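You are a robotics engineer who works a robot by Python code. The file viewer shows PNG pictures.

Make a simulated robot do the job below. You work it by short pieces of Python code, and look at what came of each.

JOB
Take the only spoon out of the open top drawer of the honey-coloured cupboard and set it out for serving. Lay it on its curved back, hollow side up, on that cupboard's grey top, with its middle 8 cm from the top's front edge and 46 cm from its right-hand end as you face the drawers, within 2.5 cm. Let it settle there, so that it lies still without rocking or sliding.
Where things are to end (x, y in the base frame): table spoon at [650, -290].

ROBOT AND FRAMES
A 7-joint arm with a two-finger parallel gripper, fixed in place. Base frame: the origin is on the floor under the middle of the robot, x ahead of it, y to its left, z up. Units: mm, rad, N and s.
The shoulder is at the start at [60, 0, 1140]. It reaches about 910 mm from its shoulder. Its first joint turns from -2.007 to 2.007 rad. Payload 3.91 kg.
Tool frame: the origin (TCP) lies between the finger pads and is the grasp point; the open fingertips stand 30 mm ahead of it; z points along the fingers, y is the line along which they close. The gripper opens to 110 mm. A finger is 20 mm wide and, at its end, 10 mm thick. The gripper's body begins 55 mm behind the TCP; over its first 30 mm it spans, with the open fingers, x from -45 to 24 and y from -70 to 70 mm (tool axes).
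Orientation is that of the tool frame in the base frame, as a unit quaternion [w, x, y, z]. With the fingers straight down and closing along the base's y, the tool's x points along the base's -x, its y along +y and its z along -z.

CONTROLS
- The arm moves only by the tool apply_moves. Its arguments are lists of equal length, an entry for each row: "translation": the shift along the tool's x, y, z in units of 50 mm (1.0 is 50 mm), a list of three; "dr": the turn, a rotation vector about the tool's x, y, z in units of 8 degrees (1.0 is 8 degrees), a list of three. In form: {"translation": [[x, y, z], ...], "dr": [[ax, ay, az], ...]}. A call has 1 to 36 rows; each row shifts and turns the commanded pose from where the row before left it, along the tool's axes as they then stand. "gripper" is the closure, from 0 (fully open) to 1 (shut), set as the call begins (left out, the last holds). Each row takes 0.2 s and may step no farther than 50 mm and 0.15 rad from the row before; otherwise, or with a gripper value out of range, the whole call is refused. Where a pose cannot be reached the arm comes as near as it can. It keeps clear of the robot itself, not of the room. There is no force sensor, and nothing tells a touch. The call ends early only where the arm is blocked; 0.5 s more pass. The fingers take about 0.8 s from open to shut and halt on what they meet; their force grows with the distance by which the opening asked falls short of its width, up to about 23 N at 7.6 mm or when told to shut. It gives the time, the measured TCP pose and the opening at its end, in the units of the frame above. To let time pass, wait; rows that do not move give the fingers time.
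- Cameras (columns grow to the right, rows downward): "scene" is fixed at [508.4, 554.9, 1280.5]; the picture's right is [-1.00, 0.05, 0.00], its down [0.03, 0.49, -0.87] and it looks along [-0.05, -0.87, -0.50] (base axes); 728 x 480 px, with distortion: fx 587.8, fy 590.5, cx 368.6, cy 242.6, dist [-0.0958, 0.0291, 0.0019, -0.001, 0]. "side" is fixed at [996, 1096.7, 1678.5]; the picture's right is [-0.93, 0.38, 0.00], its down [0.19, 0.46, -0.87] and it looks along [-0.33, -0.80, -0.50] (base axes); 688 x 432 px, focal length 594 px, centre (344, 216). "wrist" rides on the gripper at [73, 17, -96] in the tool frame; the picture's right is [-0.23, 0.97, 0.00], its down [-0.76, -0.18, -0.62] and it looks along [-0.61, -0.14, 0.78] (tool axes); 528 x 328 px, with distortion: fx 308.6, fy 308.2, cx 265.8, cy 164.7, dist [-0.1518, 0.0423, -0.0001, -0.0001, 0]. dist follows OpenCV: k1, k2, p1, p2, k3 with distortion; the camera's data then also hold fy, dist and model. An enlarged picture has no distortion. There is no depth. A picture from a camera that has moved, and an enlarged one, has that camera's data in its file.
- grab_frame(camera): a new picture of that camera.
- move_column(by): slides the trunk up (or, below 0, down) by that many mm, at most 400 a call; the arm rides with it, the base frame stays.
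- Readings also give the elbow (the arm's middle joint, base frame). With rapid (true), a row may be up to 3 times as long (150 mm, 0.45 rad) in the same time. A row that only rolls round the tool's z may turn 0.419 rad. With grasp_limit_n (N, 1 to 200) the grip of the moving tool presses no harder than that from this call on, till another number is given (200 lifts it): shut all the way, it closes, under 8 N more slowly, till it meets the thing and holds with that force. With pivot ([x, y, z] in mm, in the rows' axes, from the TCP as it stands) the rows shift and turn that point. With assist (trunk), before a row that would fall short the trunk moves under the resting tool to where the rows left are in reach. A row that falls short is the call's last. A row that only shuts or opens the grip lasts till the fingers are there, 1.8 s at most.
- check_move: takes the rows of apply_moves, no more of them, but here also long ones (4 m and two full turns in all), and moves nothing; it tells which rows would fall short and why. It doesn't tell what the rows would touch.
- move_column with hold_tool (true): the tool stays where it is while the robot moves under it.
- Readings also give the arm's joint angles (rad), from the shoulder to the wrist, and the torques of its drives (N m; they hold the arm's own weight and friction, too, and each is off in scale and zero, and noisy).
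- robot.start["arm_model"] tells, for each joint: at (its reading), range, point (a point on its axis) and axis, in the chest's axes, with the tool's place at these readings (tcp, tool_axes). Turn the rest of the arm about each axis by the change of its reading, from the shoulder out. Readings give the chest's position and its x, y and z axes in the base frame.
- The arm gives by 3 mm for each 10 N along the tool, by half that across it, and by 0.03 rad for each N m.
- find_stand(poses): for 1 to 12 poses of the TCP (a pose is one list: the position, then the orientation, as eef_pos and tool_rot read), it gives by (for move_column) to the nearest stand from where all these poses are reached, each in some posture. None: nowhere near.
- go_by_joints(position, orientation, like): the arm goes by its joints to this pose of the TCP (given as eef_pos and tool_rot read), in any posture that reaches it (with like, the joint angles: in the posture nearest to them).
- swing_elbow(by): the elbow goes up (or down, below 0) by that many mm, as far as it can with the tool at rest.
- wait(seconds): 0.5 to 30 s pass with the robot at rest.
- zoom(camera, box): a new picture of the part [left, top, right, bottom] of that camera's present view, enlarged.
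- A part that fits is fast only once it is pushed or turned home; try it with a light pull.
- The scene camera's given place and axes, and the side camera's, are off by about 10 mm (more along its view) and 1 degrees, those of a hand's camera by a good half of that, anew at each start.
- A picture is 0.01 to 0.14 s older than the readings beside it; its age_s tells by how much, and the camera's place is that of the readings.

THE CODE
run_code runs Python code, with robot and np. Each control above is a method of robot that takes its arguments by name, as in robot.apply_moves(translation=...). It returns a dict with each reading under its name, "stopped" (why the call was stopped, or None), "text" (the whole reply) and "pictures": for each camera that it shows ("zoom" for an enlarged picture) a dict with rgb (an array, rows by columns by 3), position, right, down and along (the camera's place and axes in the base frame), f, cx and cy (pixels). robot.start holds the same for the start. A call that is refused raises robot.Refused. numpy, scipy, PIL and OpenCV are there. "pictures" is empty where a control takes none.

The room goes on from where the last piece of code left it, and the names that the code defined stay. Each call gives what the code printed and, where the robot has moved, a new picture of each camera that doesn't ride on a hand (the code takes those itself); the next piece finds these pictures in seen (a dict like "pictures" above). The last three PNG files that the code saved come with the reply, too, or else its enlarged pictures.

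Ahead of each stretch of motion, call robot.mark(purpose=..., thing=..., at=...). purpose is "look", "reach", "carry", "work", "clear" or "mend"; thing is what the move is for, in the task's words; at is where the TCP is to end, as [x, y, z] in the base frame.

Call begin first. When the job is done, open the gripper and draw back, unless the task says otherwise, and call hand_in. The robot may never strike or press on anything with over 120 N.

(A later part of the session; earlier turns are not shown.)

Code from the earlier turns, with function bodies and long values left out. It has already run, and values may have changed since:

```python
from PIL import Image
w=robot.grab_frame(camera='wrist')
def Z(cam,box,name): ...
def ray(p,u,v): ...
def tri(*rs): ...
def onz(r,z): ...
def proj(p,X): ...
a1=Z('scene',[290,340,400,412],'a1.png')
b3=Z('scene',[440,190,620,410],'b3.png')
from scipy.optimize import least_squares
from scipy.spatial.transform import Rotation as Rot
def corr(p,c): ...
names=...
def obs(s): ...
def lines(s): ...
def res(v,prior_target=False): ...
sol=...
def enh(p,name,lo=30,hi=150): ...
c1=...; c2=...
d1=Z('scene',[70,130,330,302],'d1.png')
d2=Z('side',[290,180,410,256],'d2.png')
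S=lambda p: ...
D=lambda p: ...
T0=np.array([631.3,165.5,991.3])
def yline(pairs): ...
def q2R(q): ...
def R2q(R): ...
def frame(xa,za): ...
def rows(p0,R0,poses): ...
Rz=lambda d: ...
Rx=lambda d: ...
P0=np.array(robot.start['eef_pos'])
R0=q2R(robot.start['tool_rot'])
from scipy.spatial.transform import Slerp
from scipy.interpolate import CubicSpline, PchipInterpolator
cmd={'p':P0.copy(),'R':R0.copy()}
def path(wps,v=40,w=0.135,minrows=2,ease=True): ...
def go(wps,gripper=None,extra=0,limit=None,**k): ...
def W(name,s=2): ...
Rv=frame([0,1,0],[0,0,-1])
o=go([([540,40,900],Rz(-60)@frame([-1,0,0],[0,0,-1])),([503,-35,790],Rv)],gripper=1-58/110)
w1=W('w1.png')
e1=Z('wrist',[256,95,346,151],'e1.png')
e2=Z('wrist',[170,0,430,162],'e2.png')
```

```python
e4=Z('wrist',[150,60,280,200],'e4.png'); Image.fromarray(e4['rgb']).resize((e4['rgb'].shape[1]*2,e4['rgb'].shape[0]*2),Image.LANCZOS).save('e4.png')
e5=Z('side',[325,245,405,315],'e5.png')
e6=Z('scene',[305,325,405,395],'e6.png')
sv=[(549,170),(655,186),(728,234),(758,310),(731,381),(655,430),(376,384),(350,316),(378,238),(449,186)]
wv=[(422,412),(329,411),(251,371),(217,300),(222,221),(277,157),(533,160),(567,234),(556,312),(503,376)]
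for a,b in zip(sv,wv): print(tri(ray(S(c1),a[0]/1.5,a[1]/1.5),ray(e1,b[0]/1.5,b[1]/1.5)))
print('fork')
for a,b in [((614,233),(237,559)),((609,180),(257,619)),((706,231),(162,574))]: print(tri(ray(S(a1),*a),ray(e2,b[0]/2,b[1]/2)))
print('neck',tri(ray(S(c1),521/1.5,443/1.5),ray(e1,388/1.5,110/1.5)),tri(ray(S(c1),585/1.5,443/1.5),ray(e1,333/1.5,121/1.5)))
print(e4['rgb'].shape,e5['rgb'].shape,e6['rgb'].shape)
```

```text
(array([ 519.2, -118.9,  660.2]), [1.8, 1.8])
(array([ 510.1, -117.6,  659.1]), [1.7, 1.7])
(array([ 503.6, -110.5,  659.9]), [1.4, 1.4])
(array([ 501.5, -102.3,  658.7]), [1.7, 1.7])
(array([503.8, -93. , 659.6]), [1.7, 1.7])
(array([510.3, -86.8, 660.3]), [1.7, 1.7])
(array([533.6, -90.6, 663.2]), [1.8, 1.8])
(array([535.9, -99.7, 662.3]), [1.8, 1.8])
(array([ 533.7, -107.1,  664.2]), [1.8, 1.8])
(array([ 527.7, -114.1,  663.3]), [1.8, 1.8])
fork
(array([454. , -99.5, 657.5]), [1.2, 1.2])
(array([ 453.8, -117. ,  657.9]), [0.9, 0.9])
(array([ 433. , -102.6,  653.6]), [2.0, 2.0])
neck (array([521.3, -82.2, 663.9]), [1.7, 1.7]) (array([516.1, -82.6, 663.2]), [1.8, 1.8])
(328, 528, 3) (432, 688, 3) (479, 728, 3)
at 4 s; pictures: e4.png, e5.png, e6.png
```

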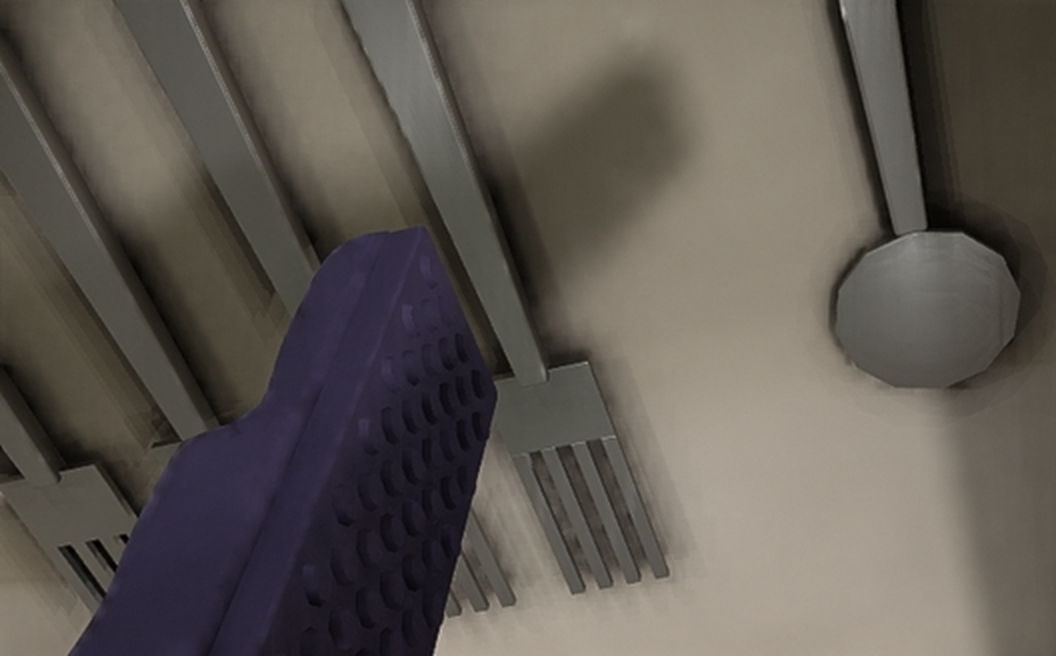

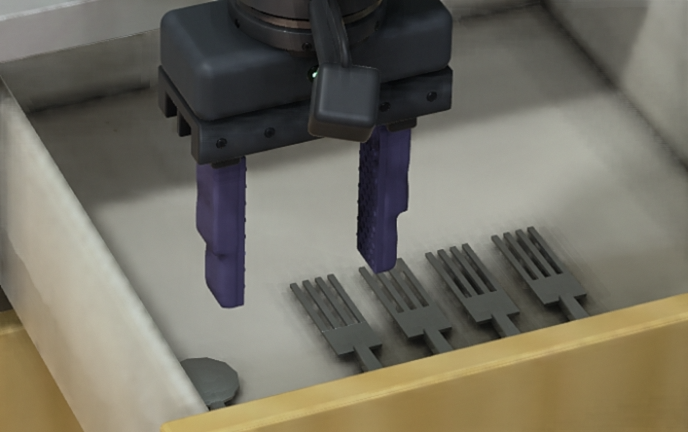

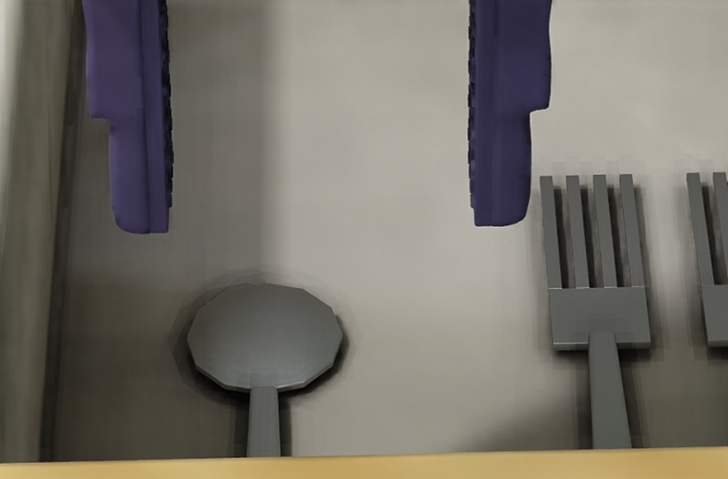

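```python
Rm1=q2R(o['tool_rot']);Pm1=np.array(o['eef_pos'])
def corrW(p,c,Rm):  # correction in the tool frame
    return corr(p,np.r_[Rm@c[:3],Rm@c[3:]])
free={
 'f1n':[('s',e6,(553,343)),('w',e4,(587/2,362/2)),('d',e5,(339,355))],
 'f1f':[('s',e6,(549,288)),('w',e4,(613/2,436/2)),('d',e5,(323,334))],
 'f1g':[('s',e6,(645,286)),('w',e4,(513/2,455/2)),('d',e5,(366,320))],
 'f1t':[('s',e6,(540,176)),('w',e4,(668/2,575/2)),('d',e5,(289,284))],
 'f1u':[('s',e6,(632,174)),('w',e4,(573/2,592/2)),('d',e5,(333,273))],
 'f4n':[('s',b3,(187,396)),('w',e4,(95/2,464/2)),('d',e5,(545,304))]}
for i,(a,b) in enumerate(zip(sv,wv)): free['r%d'%i]=[('s',c1,(a[0]/1.5,a[1]/1.5)),('w',e1,(b[0]/1.5,b[1]/1.5))]
free['r3'].append(('d',c2,(581/1.5,319/1.5)))if False else None
free['nk1']=[('s',c1,(521/1.5,443/1.5)),('w',e1,(388/1.5,110/1.5))]
free['nk2']=[('s',c1,(585/1.5,443/1.5)),('w',e1,(333/1.5,121/1.5))]
fk=list(free)
X0=np.concatenate([tri(*[ray({'s':S,'d':D,'w':lambda p:p}[c](p),*uv) for c,p,uv in free[k]])[0] for k in fk])
n1=12+len(names)
def res2(v):
    r=list(res(v[:n1],True)); cs,cd,cw=v[:6],v[6:12],v[n1:n1+6]; off=v[n1+6:n1+9]
    cam=lambda c,p: corr(p,cs) if c=='s' else corr(p,cd) if c=='d' else corrW(p,cw,Rm1)
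    Xs=v[n1+9:].reshape(-1,3)
    for k,X in zip(fk,Xs):
        for c,p,uv in free[k]: r+=list((proj(cam(c,p),X)-uv)/(2.5 if p in (c1,e1) else 1.2)) if False else list((proj(cam(c,p),X)-uv)/(2.5 if (p is c1 or p is e1) else 1.2))
    L=Pm1+Rm1@np.array([10+off[0],28.7+off[1],30+off[2]]);Rr=Pm1+Rm1@np.array([10+off[0],-28.7-off[1],30+off[2]])
    for c,p,X,uv in [('s',e6,L,(168,232)),('s',e6,Rr,(476,225)),('d',e5,L,(244,304)),('d',e5,Rr,(375,272)),('w',e2,L,(635/2,326/2)),('w',e4,Rr,(424/2,227/2))]:
        r+=list((proj(cam(c,p),X)-uv)/2)
    r+=list(cw[:3]/5)+list(cw[3:]/0.009)+list(off/0.8)
    r+=[(Xs[i][2]-Xs[0][2])/0.5 for i in (1,2,5)]
    return np.array(r)
s2=least_squares(res2,np.r_[sol.x,np.zeros(9),X0],x_scale='jac')
print(s2.cost,s2.x[:12].round(3),s2.x[n1:n1+9].round(3)); print({n:round(float(v),1) for n,v in zip(names,s2.x[12:n1])})
for k,X in zip(fk,s2.x[n1+9:].reshape(-1,3)): print(k,X.round(1))
print(s2.fun[len(sol.fun):].round(1))
```

```text
20.36117457155177 [-5.257e+00  6.421e+00 -2.864e+00  1.300e-02  4.000e-03  1.300e-02
  2.022e+00  1.482e+00 -2.200e-02 -5.000e-03  6.000e-03  6.000e-03] [-1.1411e+01 -4.3290e+00  1.0179e+01 -8.0000e-03 -2.0000e-03  5.0000e-03
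  3.2000e-01  9.5600e-01 -4.4700e-01]
{'xe': 190.2, 'ye': -211.1, 'zt': 797.8, 'zl': 774.1, 'xfl': 596.8, 'xfr': 205.2, 'yf': 59.3, 'zf': 768.2, 'xh1': 330.4, 'xh2': 469.9, 'yh': 59.0, 'zh': 694.3, 'zfl': 644.6, 'xb': 231.2, 'yb': -348.0, 'x4': 337.0, 'y4': -165.2, 'x1': 439.9, 'y1': -165.5, 'xs': 517.5, 'ys': -110.4, 'zs': 651.7, 'xd': 601.0, 'yd': -210.8, 'xm': 897.9, 'ym': -268.5, 'zm': 815.6}
f1n [ 452.4 -109.2  648.6]
f1f [ 452.3 -127.1  648.6]
f1g [ 430.4 -127.3  648.6]
f1t [ 452.2 -166.5  648.1]
f1u [ 430.4 -165.9  648.6]
f4n [ 348.3 -108.9  648.6]
r0 [ 517.8 -132.3  647.7]
r1 [ 508.5 -129.8  647.9]
r2 [ 502.  -122.   649.2]
r3 [ 499.9 -114.1  647.7]
r4 [ 502.3 -105.1  648.1]
r5 [508.8 -99.5 648. ]
r6 [ 532.6 -105.3  648.5]
r7 [ 534.9 -115.   647.3]
r8 [ 532.6 -122.3  649.4]
r9 [ 526.5 -128.7  649.4]
nk1 [520.  -95.6 650.6]
nk2 [514.7 -95.7 650.3]
[ 0.5  0.2  0.3 -0.3 -0.8 -0.4  0.4  0.5  0.8 -0.6 -0.2 -1.7 -0.4 -0.2
 -0.6  0.5  0.3  0.8 -0.1 -0.   0.3  0.3  0.5  0.3 -0.2 -0.1 -0.4  0.4
  0.1  0.7  0.3 -0.9  0.1 -0.5 -0.  -0.   0.  -0.   0.  -0.   0.1 -0.
  0.1 -0.   0.6 -0.2  0.7 -0.3 -0.3  0.1 -0.3  0.1 -0.1  0.  -0.1  0.1
 -0.1  0.  -0.2  0.1 -0.3 -0.  -0.3  0.  -0.  -0.  -0.   0.  -0.1 -0.
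 -0.1  0.   0.1  0.   0.1 -0.   0.1 -0.   0.1 -0.  -0.2  0.  -0.2  0.1
 -0.1 -0.2 -0.   0.1 -0.3  0.3 -0.1  0.7 -0.4  0.6  0.2 -0.3 -2.3 -0.9
  2.  -0.9 -0.2  0.5  0.4  1.2 -0.6 -0.1 -0.1 -0.1]
at 4 s; pictures: none, as the robot has not moved
```

```python
CS,CD,CW=s2.x[:6].copy(),s2.x[6:12].copy(),s2.x[n1:n1+6].copy()
w0=w['pictures']['wrist']
print('check start fingers',proj(corrW(w0,CW,R0),P0+R0@[10.3,56,29.6])*2,proj(corrW(w0,CW,R0),P0+R0@[10.3,-56,29.6])*2,'seen (795,124),(272,241)')
q=corrW(e2,CW,Rm1)
for a,b in [((384,0),(452,0)),((418,145),(472,145)),((447,280),(489,280)),((486,450),(513,448))]:
    A_,B_=onz(ray(q,a[0]/2,a[1]/2),650),onz(ray(q,b[0]/2,b[1]/2),650); print(A_,B_,'w',round(B_[0]-A_[0],1),'mid',(A_[0]+B_[0])/2)
print('wall foot',onz(ray(q,708/2,0),645.5),onz(ray(q,720/2,300/2),645.5))
print('wall top outer',onz(ray(q,1009/2,0),747),onz(ray(q,962/2,540/2),747),'inner',onz(ray(q,950/2,0),747),onz(ray(q,915/2,420/2),747))
q=corrW(w1,CW,Rm1)
print('fork ends',[onz(ray(q,u/2,v/2),650) for u,v in [(78,83),(150,51),(231,27)]],'front foot',onz(ray(q,10,40),645.5))
```

```text
check start fingers [799.26757457 109.96901593] [270.80789427 228.02014511] seen (795,124),(272,241)
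[512.4  -6.  650. ] [523.7  -8.7 650. ] w 11.3 mid 518.05
[513. -30. 650.] [522.7 -32.3 650. ] w 9.7 mid 517.85
[513.3 -55.8 650. ] [521.3 -57.7 650. ] w 8.0 mid 517.3
[514.2 -94.3 650. ] [520.  -95.3 650. ] w 5.8 mid 517.1
wall foot [567.3 -19.8 645.5] [566.5 -74.5 645.5]
wall top outer [573.9  -6.1 747. ] [574.1 -69.7 747. ] inner [568.3  -4.7 747. ] [567.2 -50.3 747. ]
fork ends [array([339.8,   9.1, 650. ]), array([374.4,  10.7, 650. ]), array([407.9,   9.1, 650. ])] front foot [313.5  16.9 645.5]
at 4 s; pictures: none, as the robot has not moved
```

```python
print('check w1',proj(corrW(w1,CW,Rm1),Pm1+Rm1@[10.3,29.7,29.6])*2,proj(corrW(w1,CW,Rm1),Pm1+Rm1@[10.3,-29.7,29.6])*2,'seen (666,151),(381,214)')
robot.mark(purpose='reach',thing='table spoon',at=[504,-58,677])
o=go([([503.5,-55,745],Rv),([503.5,-57.5,688],Rv)],v=30)
Rm2=q2R(o['tool_rot']);Pm2=np.array(o['eef_pos'])
w2=W('w2.png')
g1=Z('wrist',[130,60,400,228],'g1.png'); Image.fromarray(g1['rgb']).resize((1056,656),Image.LANCZOS).save('g1.png')
g2=Z('scene',[270,290,420,410],'g2.png')
```

```text
check w1 [663.77190136 150.56978583] [382.01508638 213.14591873] seen (666,151),(381,214)
5 rows; stopped: None | pos [504.8, -58.5, 687.8] err [ 1.3 -1.  -0.2] rot err [-0.003 -0.003  0.   ] w 57.4
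 q [0.133, 1.321, 0.002, 1.742, -0.04, 0.079, 1.477] tq [0.3, -21.49, 1.9, -0.03, 0.48, 0.02, -0.12] elbow [444.0, -49.9, 1200.2] chest [0.6, 0.3, 1139.4]
at 6 s; pictures: scene, side, w2.png, g1.png, g2.png
```

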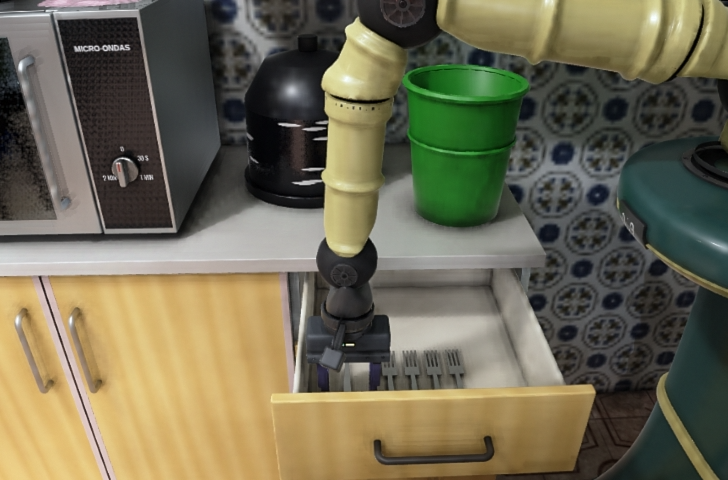

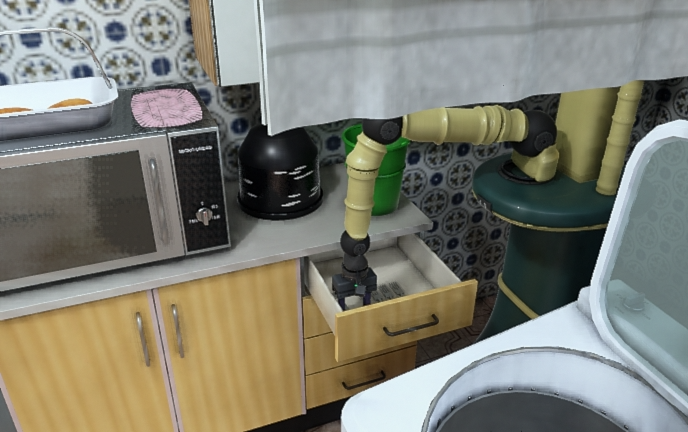

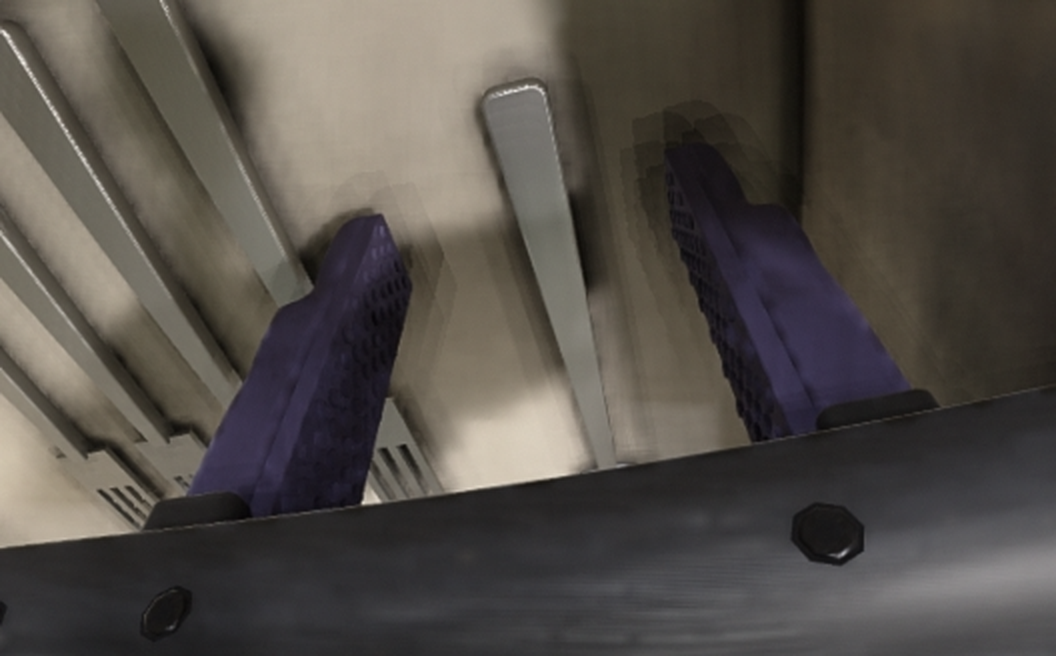

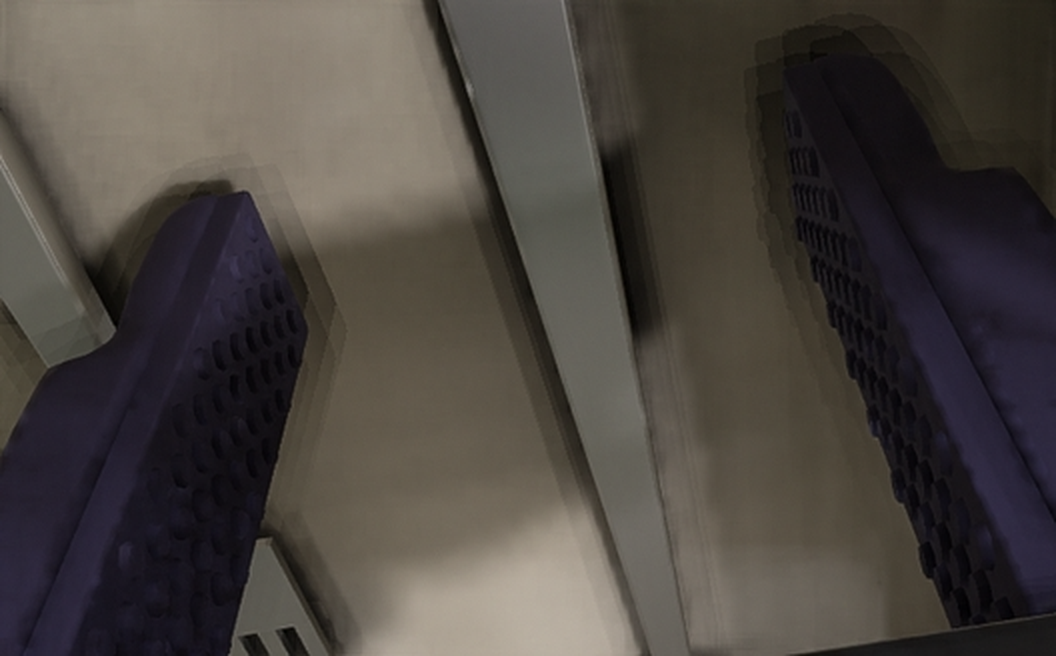

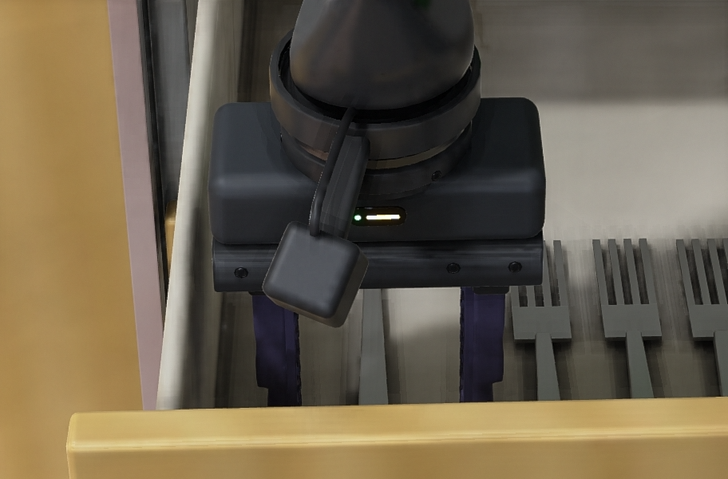

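```python
q1=lambda p:corrW(p,CW,Rm1); q2=lambda p:corrW(p,CW,Rm2)
print('f1n',tri(ray(q1(e4),587/2,362/2),ray(q2(g1),270/2,537/2)),tri(ray(S(e6),553,343),ray(q2(g1),270/2,537/2)),onz(ray(q2(g1),270/2,537/2),648.6))
print('f4n',tri(ray(q1(e4),95/2,464/2),ray(q2(w2),105/2,451/2)),onz(ray(q2(w2),105/2,451/2),648.6))
print('handle end',[onz(ray(q2(w2),u/2,v/2),650) for u,v in [(485,100),(514,87),(547,92)]])
q=q2(g1)
for a,b in [((440,0),(566,0)),((530,300),(625,300)),((648,650),(690,650))]:
    A_,B_=onz(ray(q,a[0]/2,a[1]/2),650),onz(ray(q,b[0]/2,b[1]/2),650); print(A_,B_,'w',round(B_[0]-A_[0],1),'mid',(A_[0]+B_[0])/2)
print('wall foot',onz(ray(q2(w2),803/2,10),645.5),onz(ray(q2(w2),798/2,90),645.5))
free['f1n'].append(('v',g1,(270/2,537/2))); free['f4n'].append(('v',w2,(105/2,451/2)))
def res3(v):
    r=list(res(v[:n1],True)); cs,cd,cw=v[:6],v[6:12],v[n1:n1+6]; off=v[n1+6:n1+9]
    cam=lambda c,p: corr(p,cs) if c=='s' else corr(p,cd) if c=='d' else corrW(p,cw,{'w':Rm1,'v':Rm2,'o':R0}[c])
    Xs=v[n1+9:].reshape(-1,3)
    for k,X in zip(fk,Xs):
        for c,p,uv in free[k]: r+=list((proj(cam(c,p),X)-uv)/(2.5 if (p is c1 or p is e1) else 0.7 if p is w2 else 1.2))
    l=np.array([10+off[0],28.7+off[1],30+off[2]]);rr=l*[1,-1,1]
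    L=Pm1+Rm1@l;Rr=Pm1+Rm1@rr
    for c,p,X,uv in [('s',e6,L,(168,232)),('s',e6,Rr,(476,225)),('d',e5,L,(244,304)),('d',e5,Rr,(375,272)),('w',e2,L,(635/2,326/2)),('w',e4,Rr,(424/2,227/2)),('v',g1,Pm2+Rm2@l,(785/2,70/2)),('v',g1,Pm2+Rm2@rr,(247/2,192/2))]:
        r+=list((proj(cam(c,p),X)-uv)/2)
    for X,uv in [(P0+R0@(l+[0,26.3,0]),(795/2,124/2)),(P0+R0@(rr-[0,26.3,0]),(272/2,241/2))]: r+=list((proj(cam('o',w0),X)-uv)/wsig)
    r+=list(cw[:3]/5)+list(cw[3:]/0.009)+list(off/0.8)
    r+=[(Xs[i][2]-Xs[0][2])/0.5 for i in (1,2,5)]
    return np.array(r)
for wsig in (1.5,100):
    s3=least_squares(res3,s2.x,x_scale='jac')
    print(s3.cost,s3.x[n1:n1+9].round(3),'floor',s3.x[12+names.index('zfl')].round(1),'top',s3.x[12+names.index('zt')].round(1),s3.x[n1+9:].reshape(-1,3)[[0,5,6,9,13,16]].round(1).tolist(), s3.fun[-32:-12].round(1))
print(w0['position'],w1['position'],w2['position'], R0.T@(w0['position']-P0), Rm1.T@(w1['position']-Pm1), Rm2.T@(w2['position']-Pm2))
```

```text
f1n (array([ 451.2, -110.6,  646.1]), [0.4, 0.4]) (array([ 452.8, -107.2,  650.1]), [0.4, 0.4]) [ 452.2 -108.   648.6]
f4n (array([ 350.7, -107.1,  652. ]), [0.0, 0.0]) [ 346.  -110.3  648.6]
handle end [array([501.1, -33. , 650. ]), array([507.4, -31.9, 650. ]), array([513.5, -34.4, 650. ])]
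[500.1 -35.7 650. ] [513.1 -38.9 650. ] w 13.0 mid 506.6
[500.6 -75.  650. ] [512.4 -77.9 650. ] w 11.8 mid 506.5
[ 503.6 -146.2  650. ] [ 510.3 -147.9  650. ] w 6.7 mid 506.95000000000005
wall foot [566.7 -32.1 645.5] [565.6 -67.9 645.5]
41.86052077415689 [-1.0683e+01 -3.6720e+00  9.4230e+00 -8.0000e-03  1.0000e-03  7.0000e-03
  4.5400e-01  1.1200e+00 -3.0400e-01] floor 646.1 top 797.8 [[452.9, -106.9, 650.0], [348.9, -107.0, 650.2], [518.1, -130.6, 648.6], [500.2, -112.5, 648.6], [535.2, -113.6, 648.0], [520.3, -94.2, 651.3]] [-0.2 -0.4  0.6 -0.1 -0.7  0.4 -0.1  0.7 -1.3  2.  -0.1  1.3  0.2  0.7
  1.1  0.5  0.4 -3.7 -0.1 -3.4]
26.163124324678602 [-1.1418e+01 -3.8330e+00  9.7950e+00 -8.0000e-03  1.0000e-03  8.0000e-03
  4.5300e-01  1.0160e+00 -3.7800e-01] floor 645.6 top 797.6 [[452.7, -107.4, 649.7], [348.8, -107.5, 649.8], [517.9, -131.4, 648.0], [500.0, -113.2, 648.1], [535.0, -114.4, 647.4], [520.1, -95.0, 650.8]] [-0.1 -0.4  0.3 -0.1 -0.6  0.4 -0.2  0.7 -1.1  0.7 -0.3  0.2  0.4 -0.5
  0.9 -0.5  0.  -0.1 -0.  -0.1]
[ 560.2  183.1 1087.7] [522.2  37.9 884. ] [522.4  14.9 783.7] [ 70.94211592  17.45795788 -96.54204212] [ 73.52707787  18.67292213 -96.55594647] [ 73.12849069  17.87150931 -96.05708201]
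at 6 s; pictures: none, as the robot has not moved
```

```python
CS,CD,CW=s3.x[:6].copy(),s3.x[6:12].copy(),s3.x[n1:n1+6].copy()
h1=Z('side',[315,260,405,320],'h1.png')
h2=Z('wrist',[240,170,360,245],'h2.png'); enh(h2,'h2.png',20,190)
w2b=W('w2b.png')
q=corrW(w2b,CW,Rm2)
print(proj(D(h1),[507,-166,650]))
print('handle end',[onz(ray(q,u/2,v/2),650.5) for u,v in [(485,100),(514,87),(547,92)]], 'neck',[onz(ray(q,u/2,v/2),650.5) for u,v in [(597,468),(616,465)]])
```

```text
[187.94763541 250.7575018 ]
handle end [array([501.5, -32.6, 650.5]), array([507.8, -31.5, 650.5]), array([513.9, -34. , 650.5])] neck [array([ 503.8, -151.1,  650.5]), array([ 509.8, -151.2,  650.5])]
at 6 s; pictures: h1.png, h2.png, w2b.png
```

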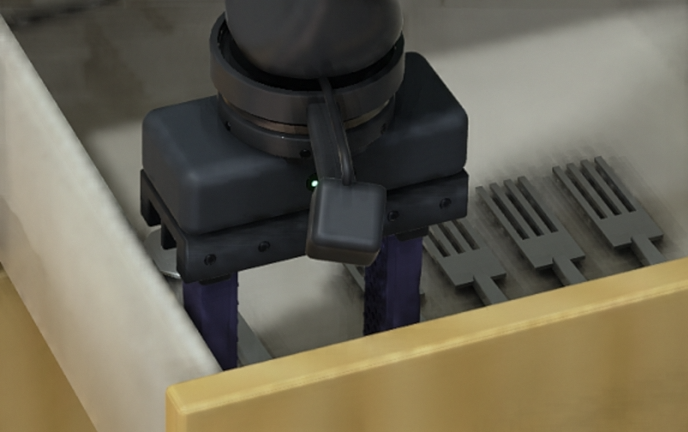

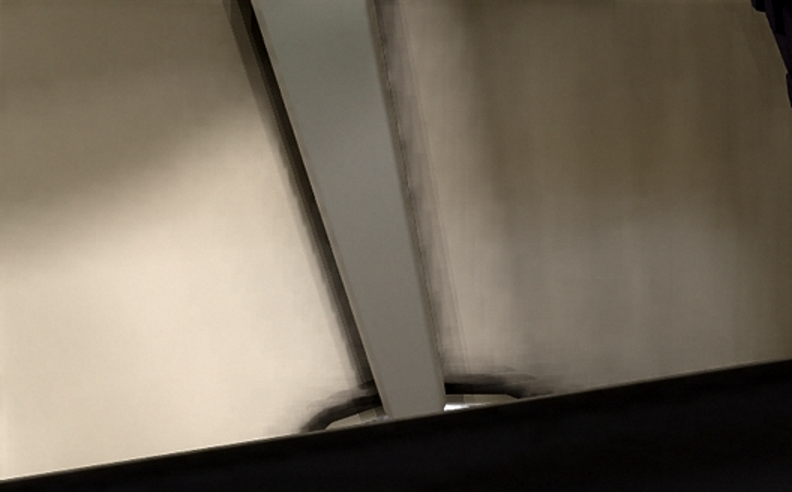

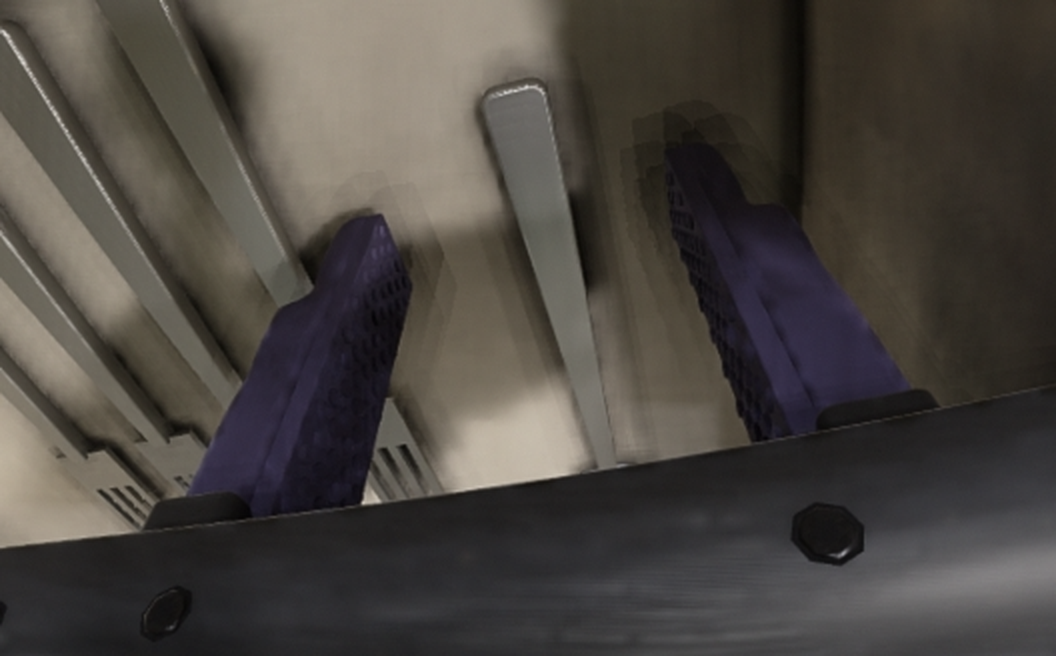

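```python
robot.mark(purpose='reach',thing='table spoon',at=[505.5,-98,676.5])
o=go([([504.2,-92,684],Rv),([504.2,-97,676.5],Rv)],v=14,gripper=1-28/110)
Rm3=q2R(o['tool_rot']);Pm3=np.array(o['eef_pos'])
w3=W('w3.png')
g3=Z('wrist',[190,40,390,164],'g3.png'); Image.fromarray(g3['rgb']).resize((1056,656),Image.LANCZOS).save('g3.png')
g4=Z('scene',[300,335,410,407],'g4.png')
```

```text
5 rows; stopped: None | pos [502.6, -96.8, 677.5] err [-1.6  0.2  1. ] rot err [-0.001 -0.001  0.   ] w 27.7
 q [0.22, 1.347, 0.005, 1.702, -0.07, 0.091, 1.421] tq [-0.01, -21.72, 1.61, -0.15, 0.51, -0.12, -0.11] elbow [438.6, -86.1, 1188.6] chest [0.5, 0.3, 1139.4]
at 7 s; pictures: scene, side, w3.png, g3.png, g4.png
```

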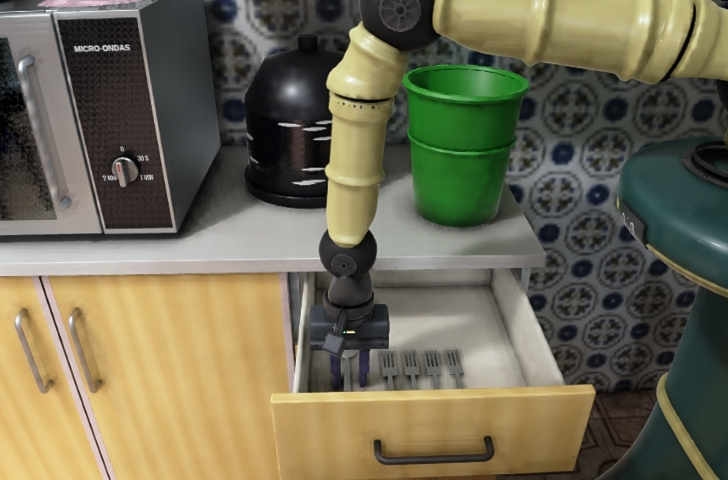

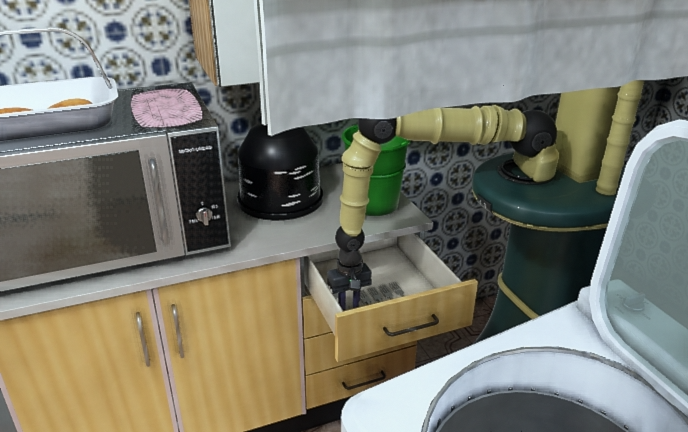

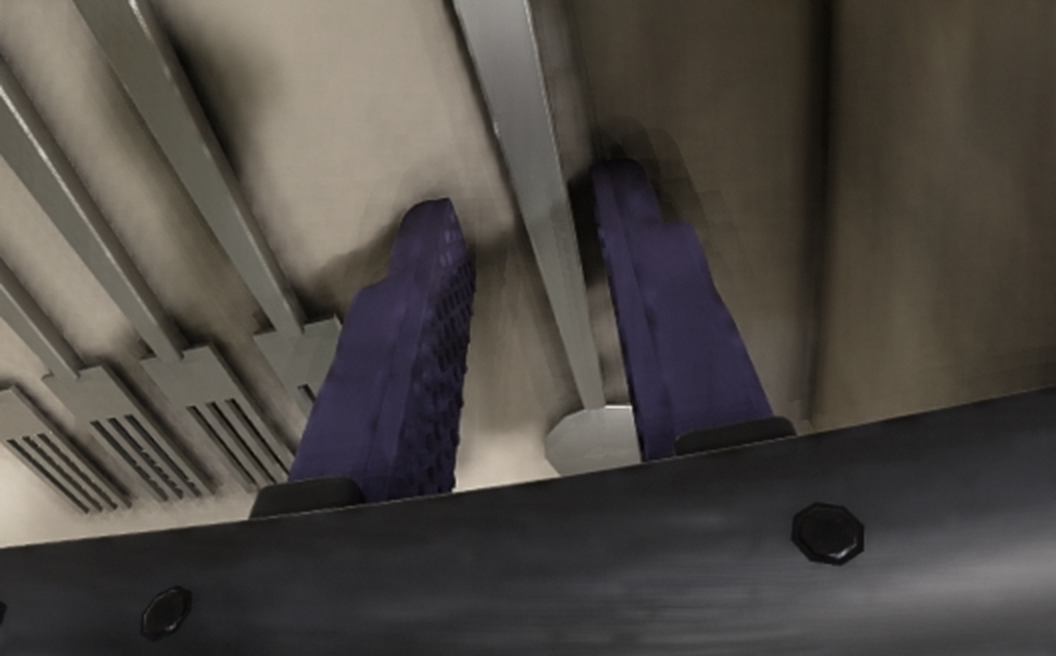

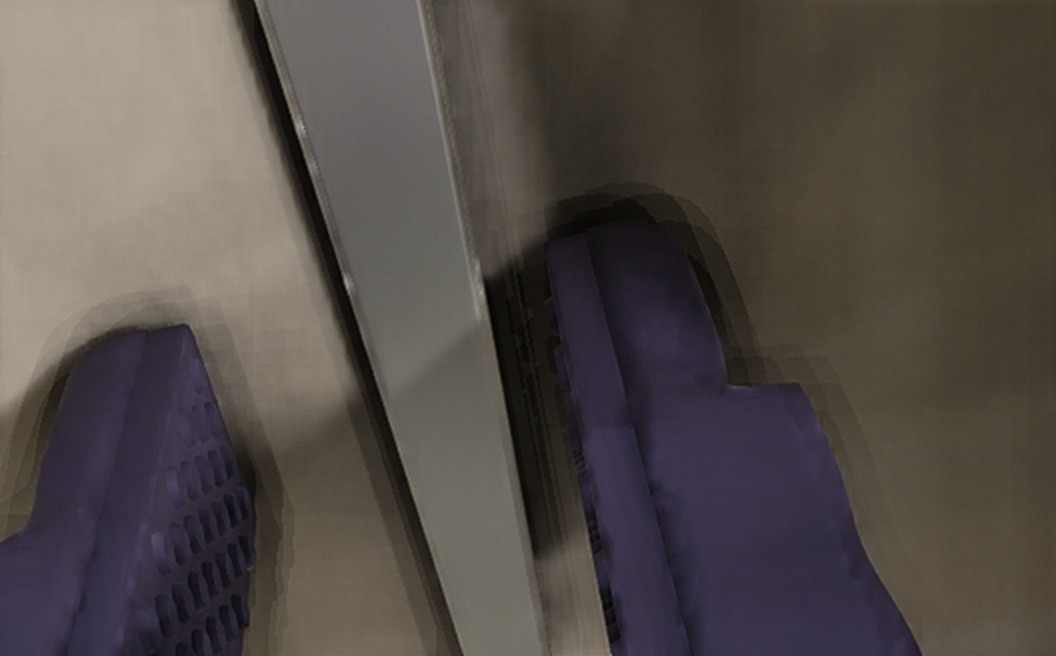

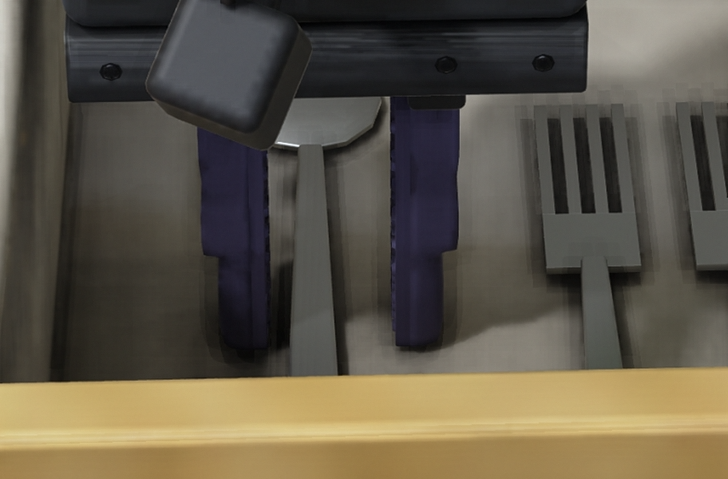

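```python
q3=lambda p:corrW(p,CW,Rm3); q1=lambda p:corrW(p,CW,Rm1)
print('f1n',tri(ray(q1(e4),587/2,362/2),ray(q3(w3),336/2,317/2),ray(S(e6),553,343),ray(D(e5),339,355)))
print('f1n wrist only',tri(ray(q1(e4),587/2,362/2),ray(q3(w3),336/2,317/2)))
print('f1n w3+scene',tri(ray(S(g4),546,268),ray(q3(w3),336/2,317/2)))
print('neck',tri(ray(S(g4),300,146),ray(q3(w3),605/2,407/2)),tri(ray(S(g4),322,146),ray(q3(w3),586/2,410/2)))
print('tipL',tri(ray(S(g4),268,347),ray(q3(g3),548/2,240/2)),'tipR',tri(ray(S(g4),397,345),ray(q3(g3),187/2,324/2)))
```

```text
f1n (array([ 452.3, -109.1,  648.1]), [0.3, 0.8, 0.3, 0.8])
f1n wrist only (array([ 450.9, -111.6,  644. ]), [0.2, 0.2])
f1n w3+scene (array([ 452.7, -109.7,  647.4]), [0.0, 0.0])
neck (array([ 509.6, -161.6,  640.9]), [0.3, 0.3]) (array([ 504.3, -160.2,  642. ]), [0.3, 0.3])
tipL (array([517.9, -86.9, 646.9]), [0.5, 0.5]) tipR (array([488.2, -87.5, 645.8]), [0.2, 0.2])
at 7 s; pictures: none, as the robot has not moved
```

```python
o=go([([506,-97,674.6],Rv)],minrows=1)
o=robot.apply_moves(translation=[[0,0,0]],dr=[[0,0,0]],gripper=1.0)
print(o['text'])
w4=W('w4.png')
g5=Z('scene',[300,335,410,407],'g5.png')
```

```text
2 rows; stopped: None | pos [504.4, -98.1, 676.6] err [-1.6 -1.1  2. ] rot err [-0.001 -0.001  0.   ] w 27.7
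 q [0.222, 1.353, 0.005, 1.691, -0.07, 0.098, 1.419] tq [-0.62, -20.43, 2.55, -0.61, 0.57, -0.24, -0.07] elbow [440.6, -85.1, 1187.3] chest [0.4, 0.2, 1139.4]
time: 8.4
eef_pos: [504.4, -98.5, 675.0]
tool_rot: [0.001, 0.707, 0.707, -0.001]
gripper_width: 12.8
joint angles: [0.218, 1.353, 0.005, 1.691, -0.068, 0.098, 1.421]
joint torques: [-0.45, -19.83, 2.36, -0.15, 0.58, -0.1, -0.07]
elbow: [437.8, -84.9, 1186.8]
joints allow a turn about the tool's z of: [2.793, -5.585]
trunk travel left (down, up): [-725.0, 265.0]
chest position: [0.4, 0.2, 1139.4]
chest axes: [[1.0, 0.0001, 0.0], [-0.0001, 1.0, 0.0001], [0.0, -0.0001, 1.0]]
at 8 s; pictures: scene, side, w4.png, g5.png
```

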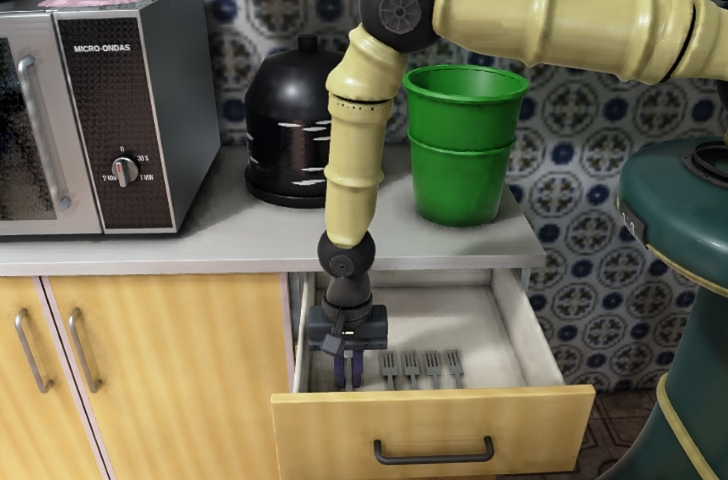

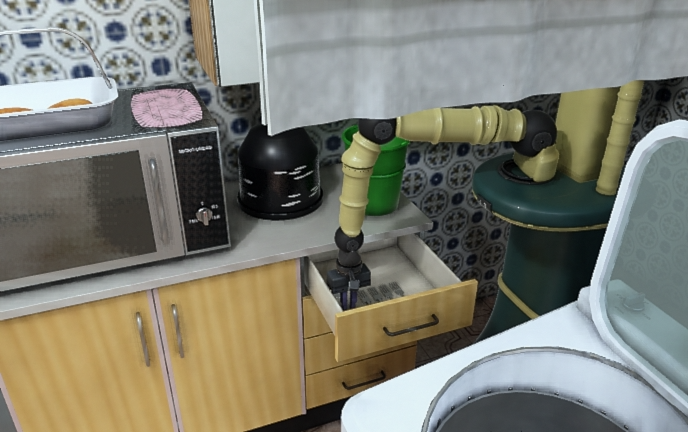

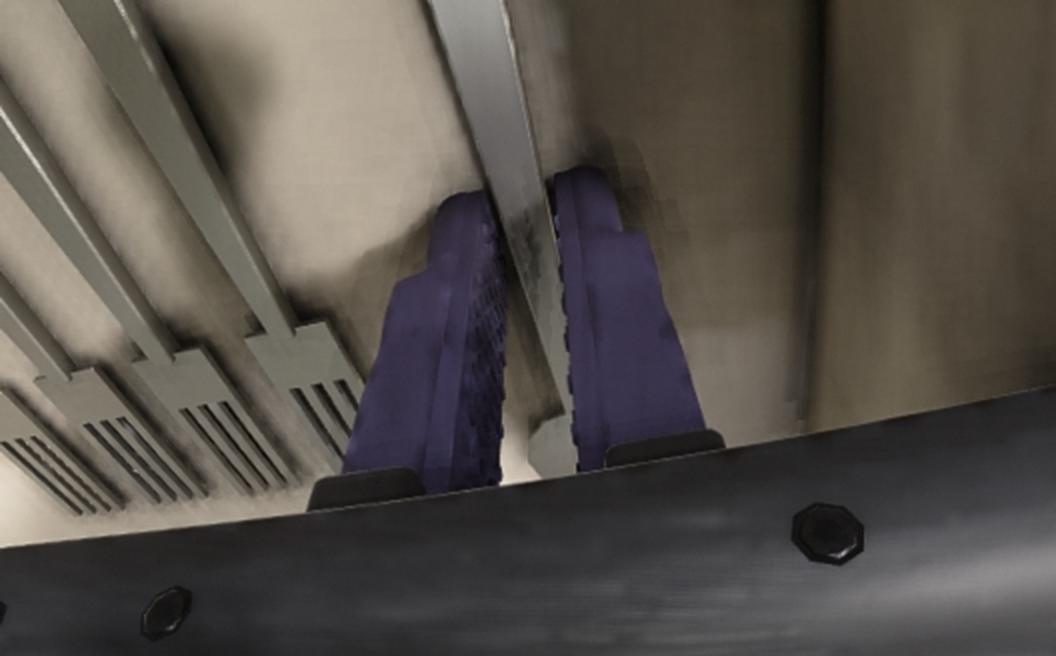

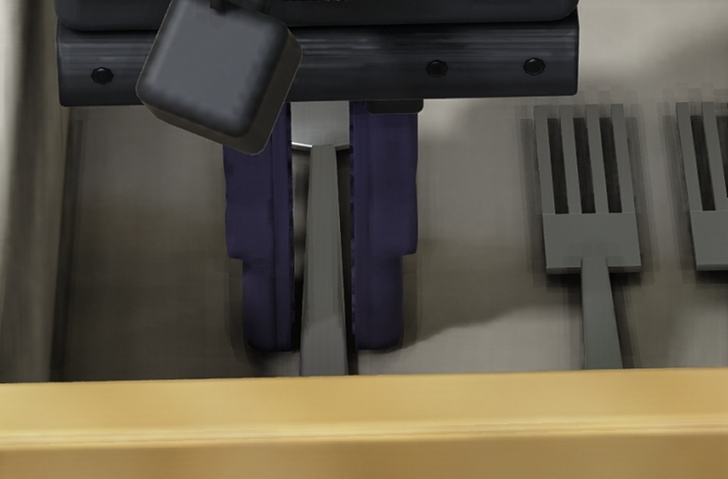

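```python
robot.mark(purpose='carry',thing='table spoon',at=[660,-230,828])
o=go([([504.5,-95,700],Rv),([505,-90,780],Rv),([520,-96,862],Rv)],v=30)
Rm5=q2R(o['tool_rot']);Pm5=np.array(o['eef_pos'])
w5=W('w5.png')
uv=proj(S(seen['scene']),Pm5+[0,-10,-30]); print(uv)
g6=Z('scene',[int(uv[0])-60,int(uv[1])-50,int(uv[0])+60,int(uv[1])+40],'g6.png')
uv=proj(D(seen['side']),Pm5+[0,-10,-30]); print(uv)
g7=Z('side',[int(uv[0])-50,int(uv[1])-35,int(uv[0])+50,int(uv[1])+30],'g7.png')
```

```text
8 rows; stopped: None | pos [521.5, -94.9, 864.4] err [1.5 1.1 2.4] rot err [-0.001 -0.001  0.   ] w 12.8
 q [0.246, 0.913, 0.058, 1.885, -0.134, 0.349, 1.485] tq [-0.09, -20.17, 2.21, -1.71, 0.53, 0.04, -0.06] elbow [382.2, -76.4, 1350.0] chest [1.5, -0.5, 1140.5]
[334.55262421 276.21098134]
[341.66056021 252.36183231]
at 10 s; pictures: scene, side, w5.png, g6.png, g7.png
```

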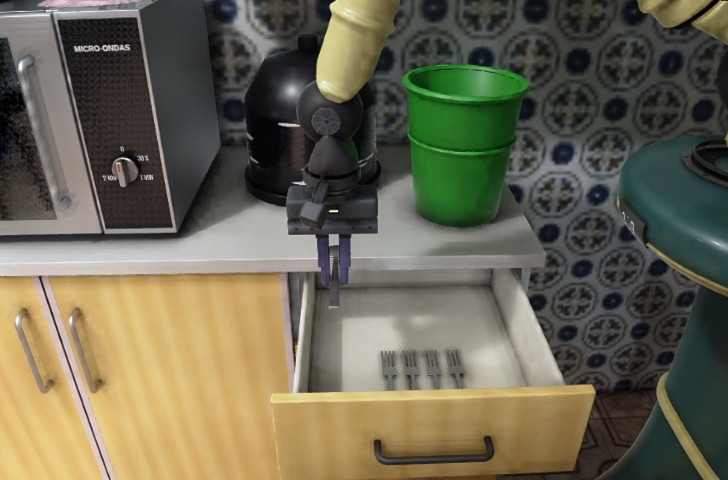

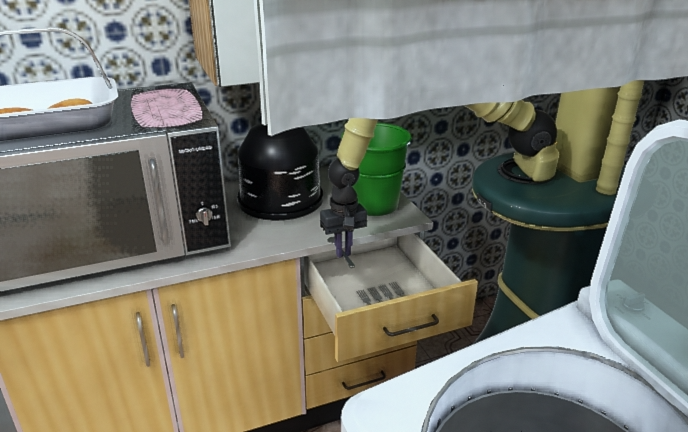

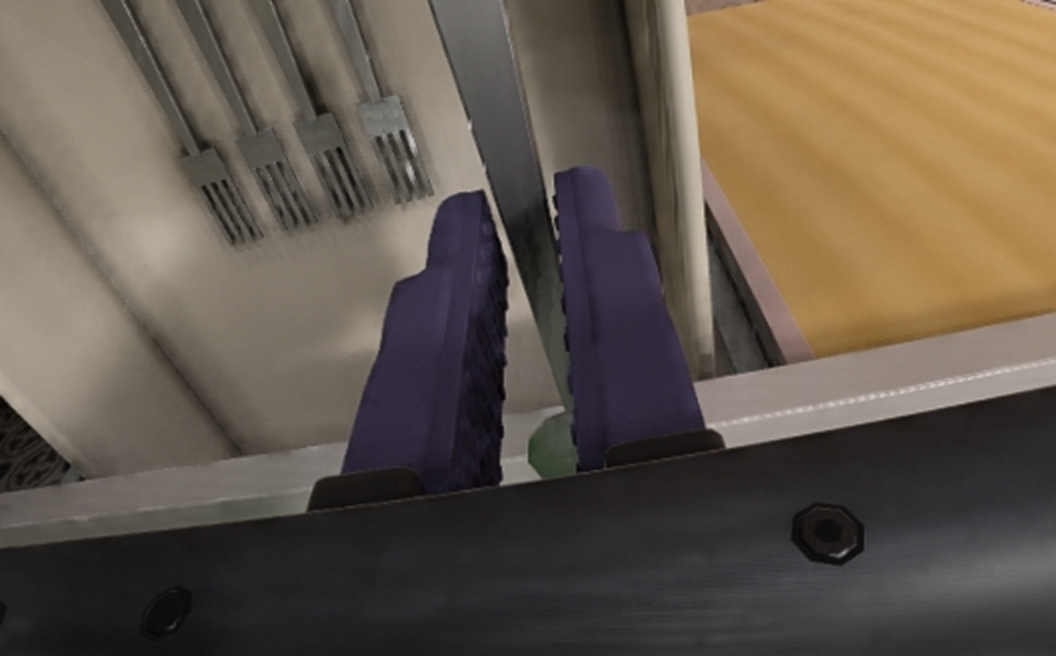

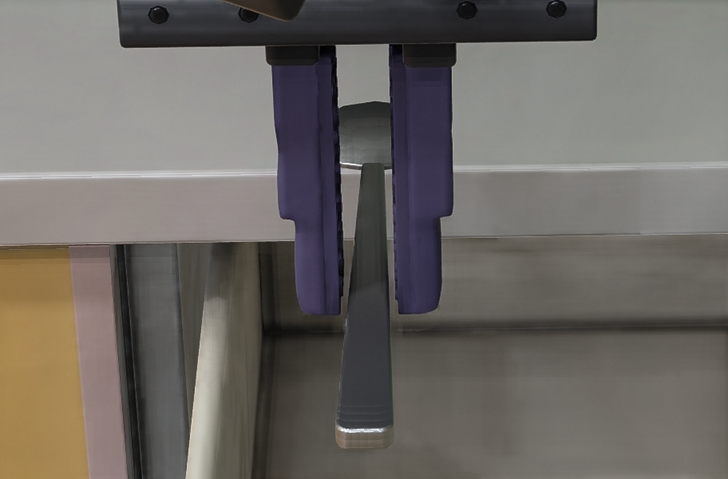

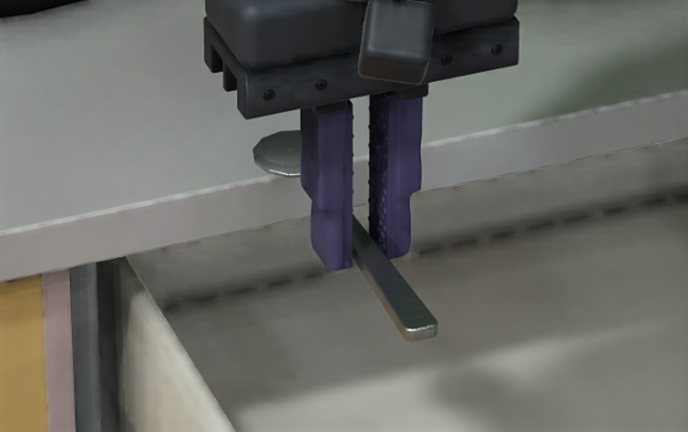

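```python
uv=proj(S(seen['scene']),Pm5+[0,-70,-27]); 
k1=Z('scene',[int(uv[0])-24,int(uv[1])-16,int(uv[0])+24,int(uv[1])+16],'k1.png'); enh(k1,'k1.png',20,190)
uv=proj(D(seen['side']),Pm5+[0,-70,-27]); 
k2=Z('side',[int(uv[0])-16,int(uv[1])-10,int(uv[0])+16,int(uv[1])+10],'k2.png'); enh(k2,'k2.png',20,190)
k3=Z('wrist',[245,185,325,245],'k3.png'); enh(k3,'k3.png',20,190)
print('handle end',tri(ray(S(g6),363,429),ray(D(g7),421,329))[0]-Pm5,'bottom',tri(ray(S(g6),363,448),ray(D(g7),421,340))[0]-Pm5)
```

```text
handle end [  0.1  64.3 -26.4] bottom [  0.2  64.8 -31.2]
at 10 s; pictures: k1.png, k2.png, k3.png
```

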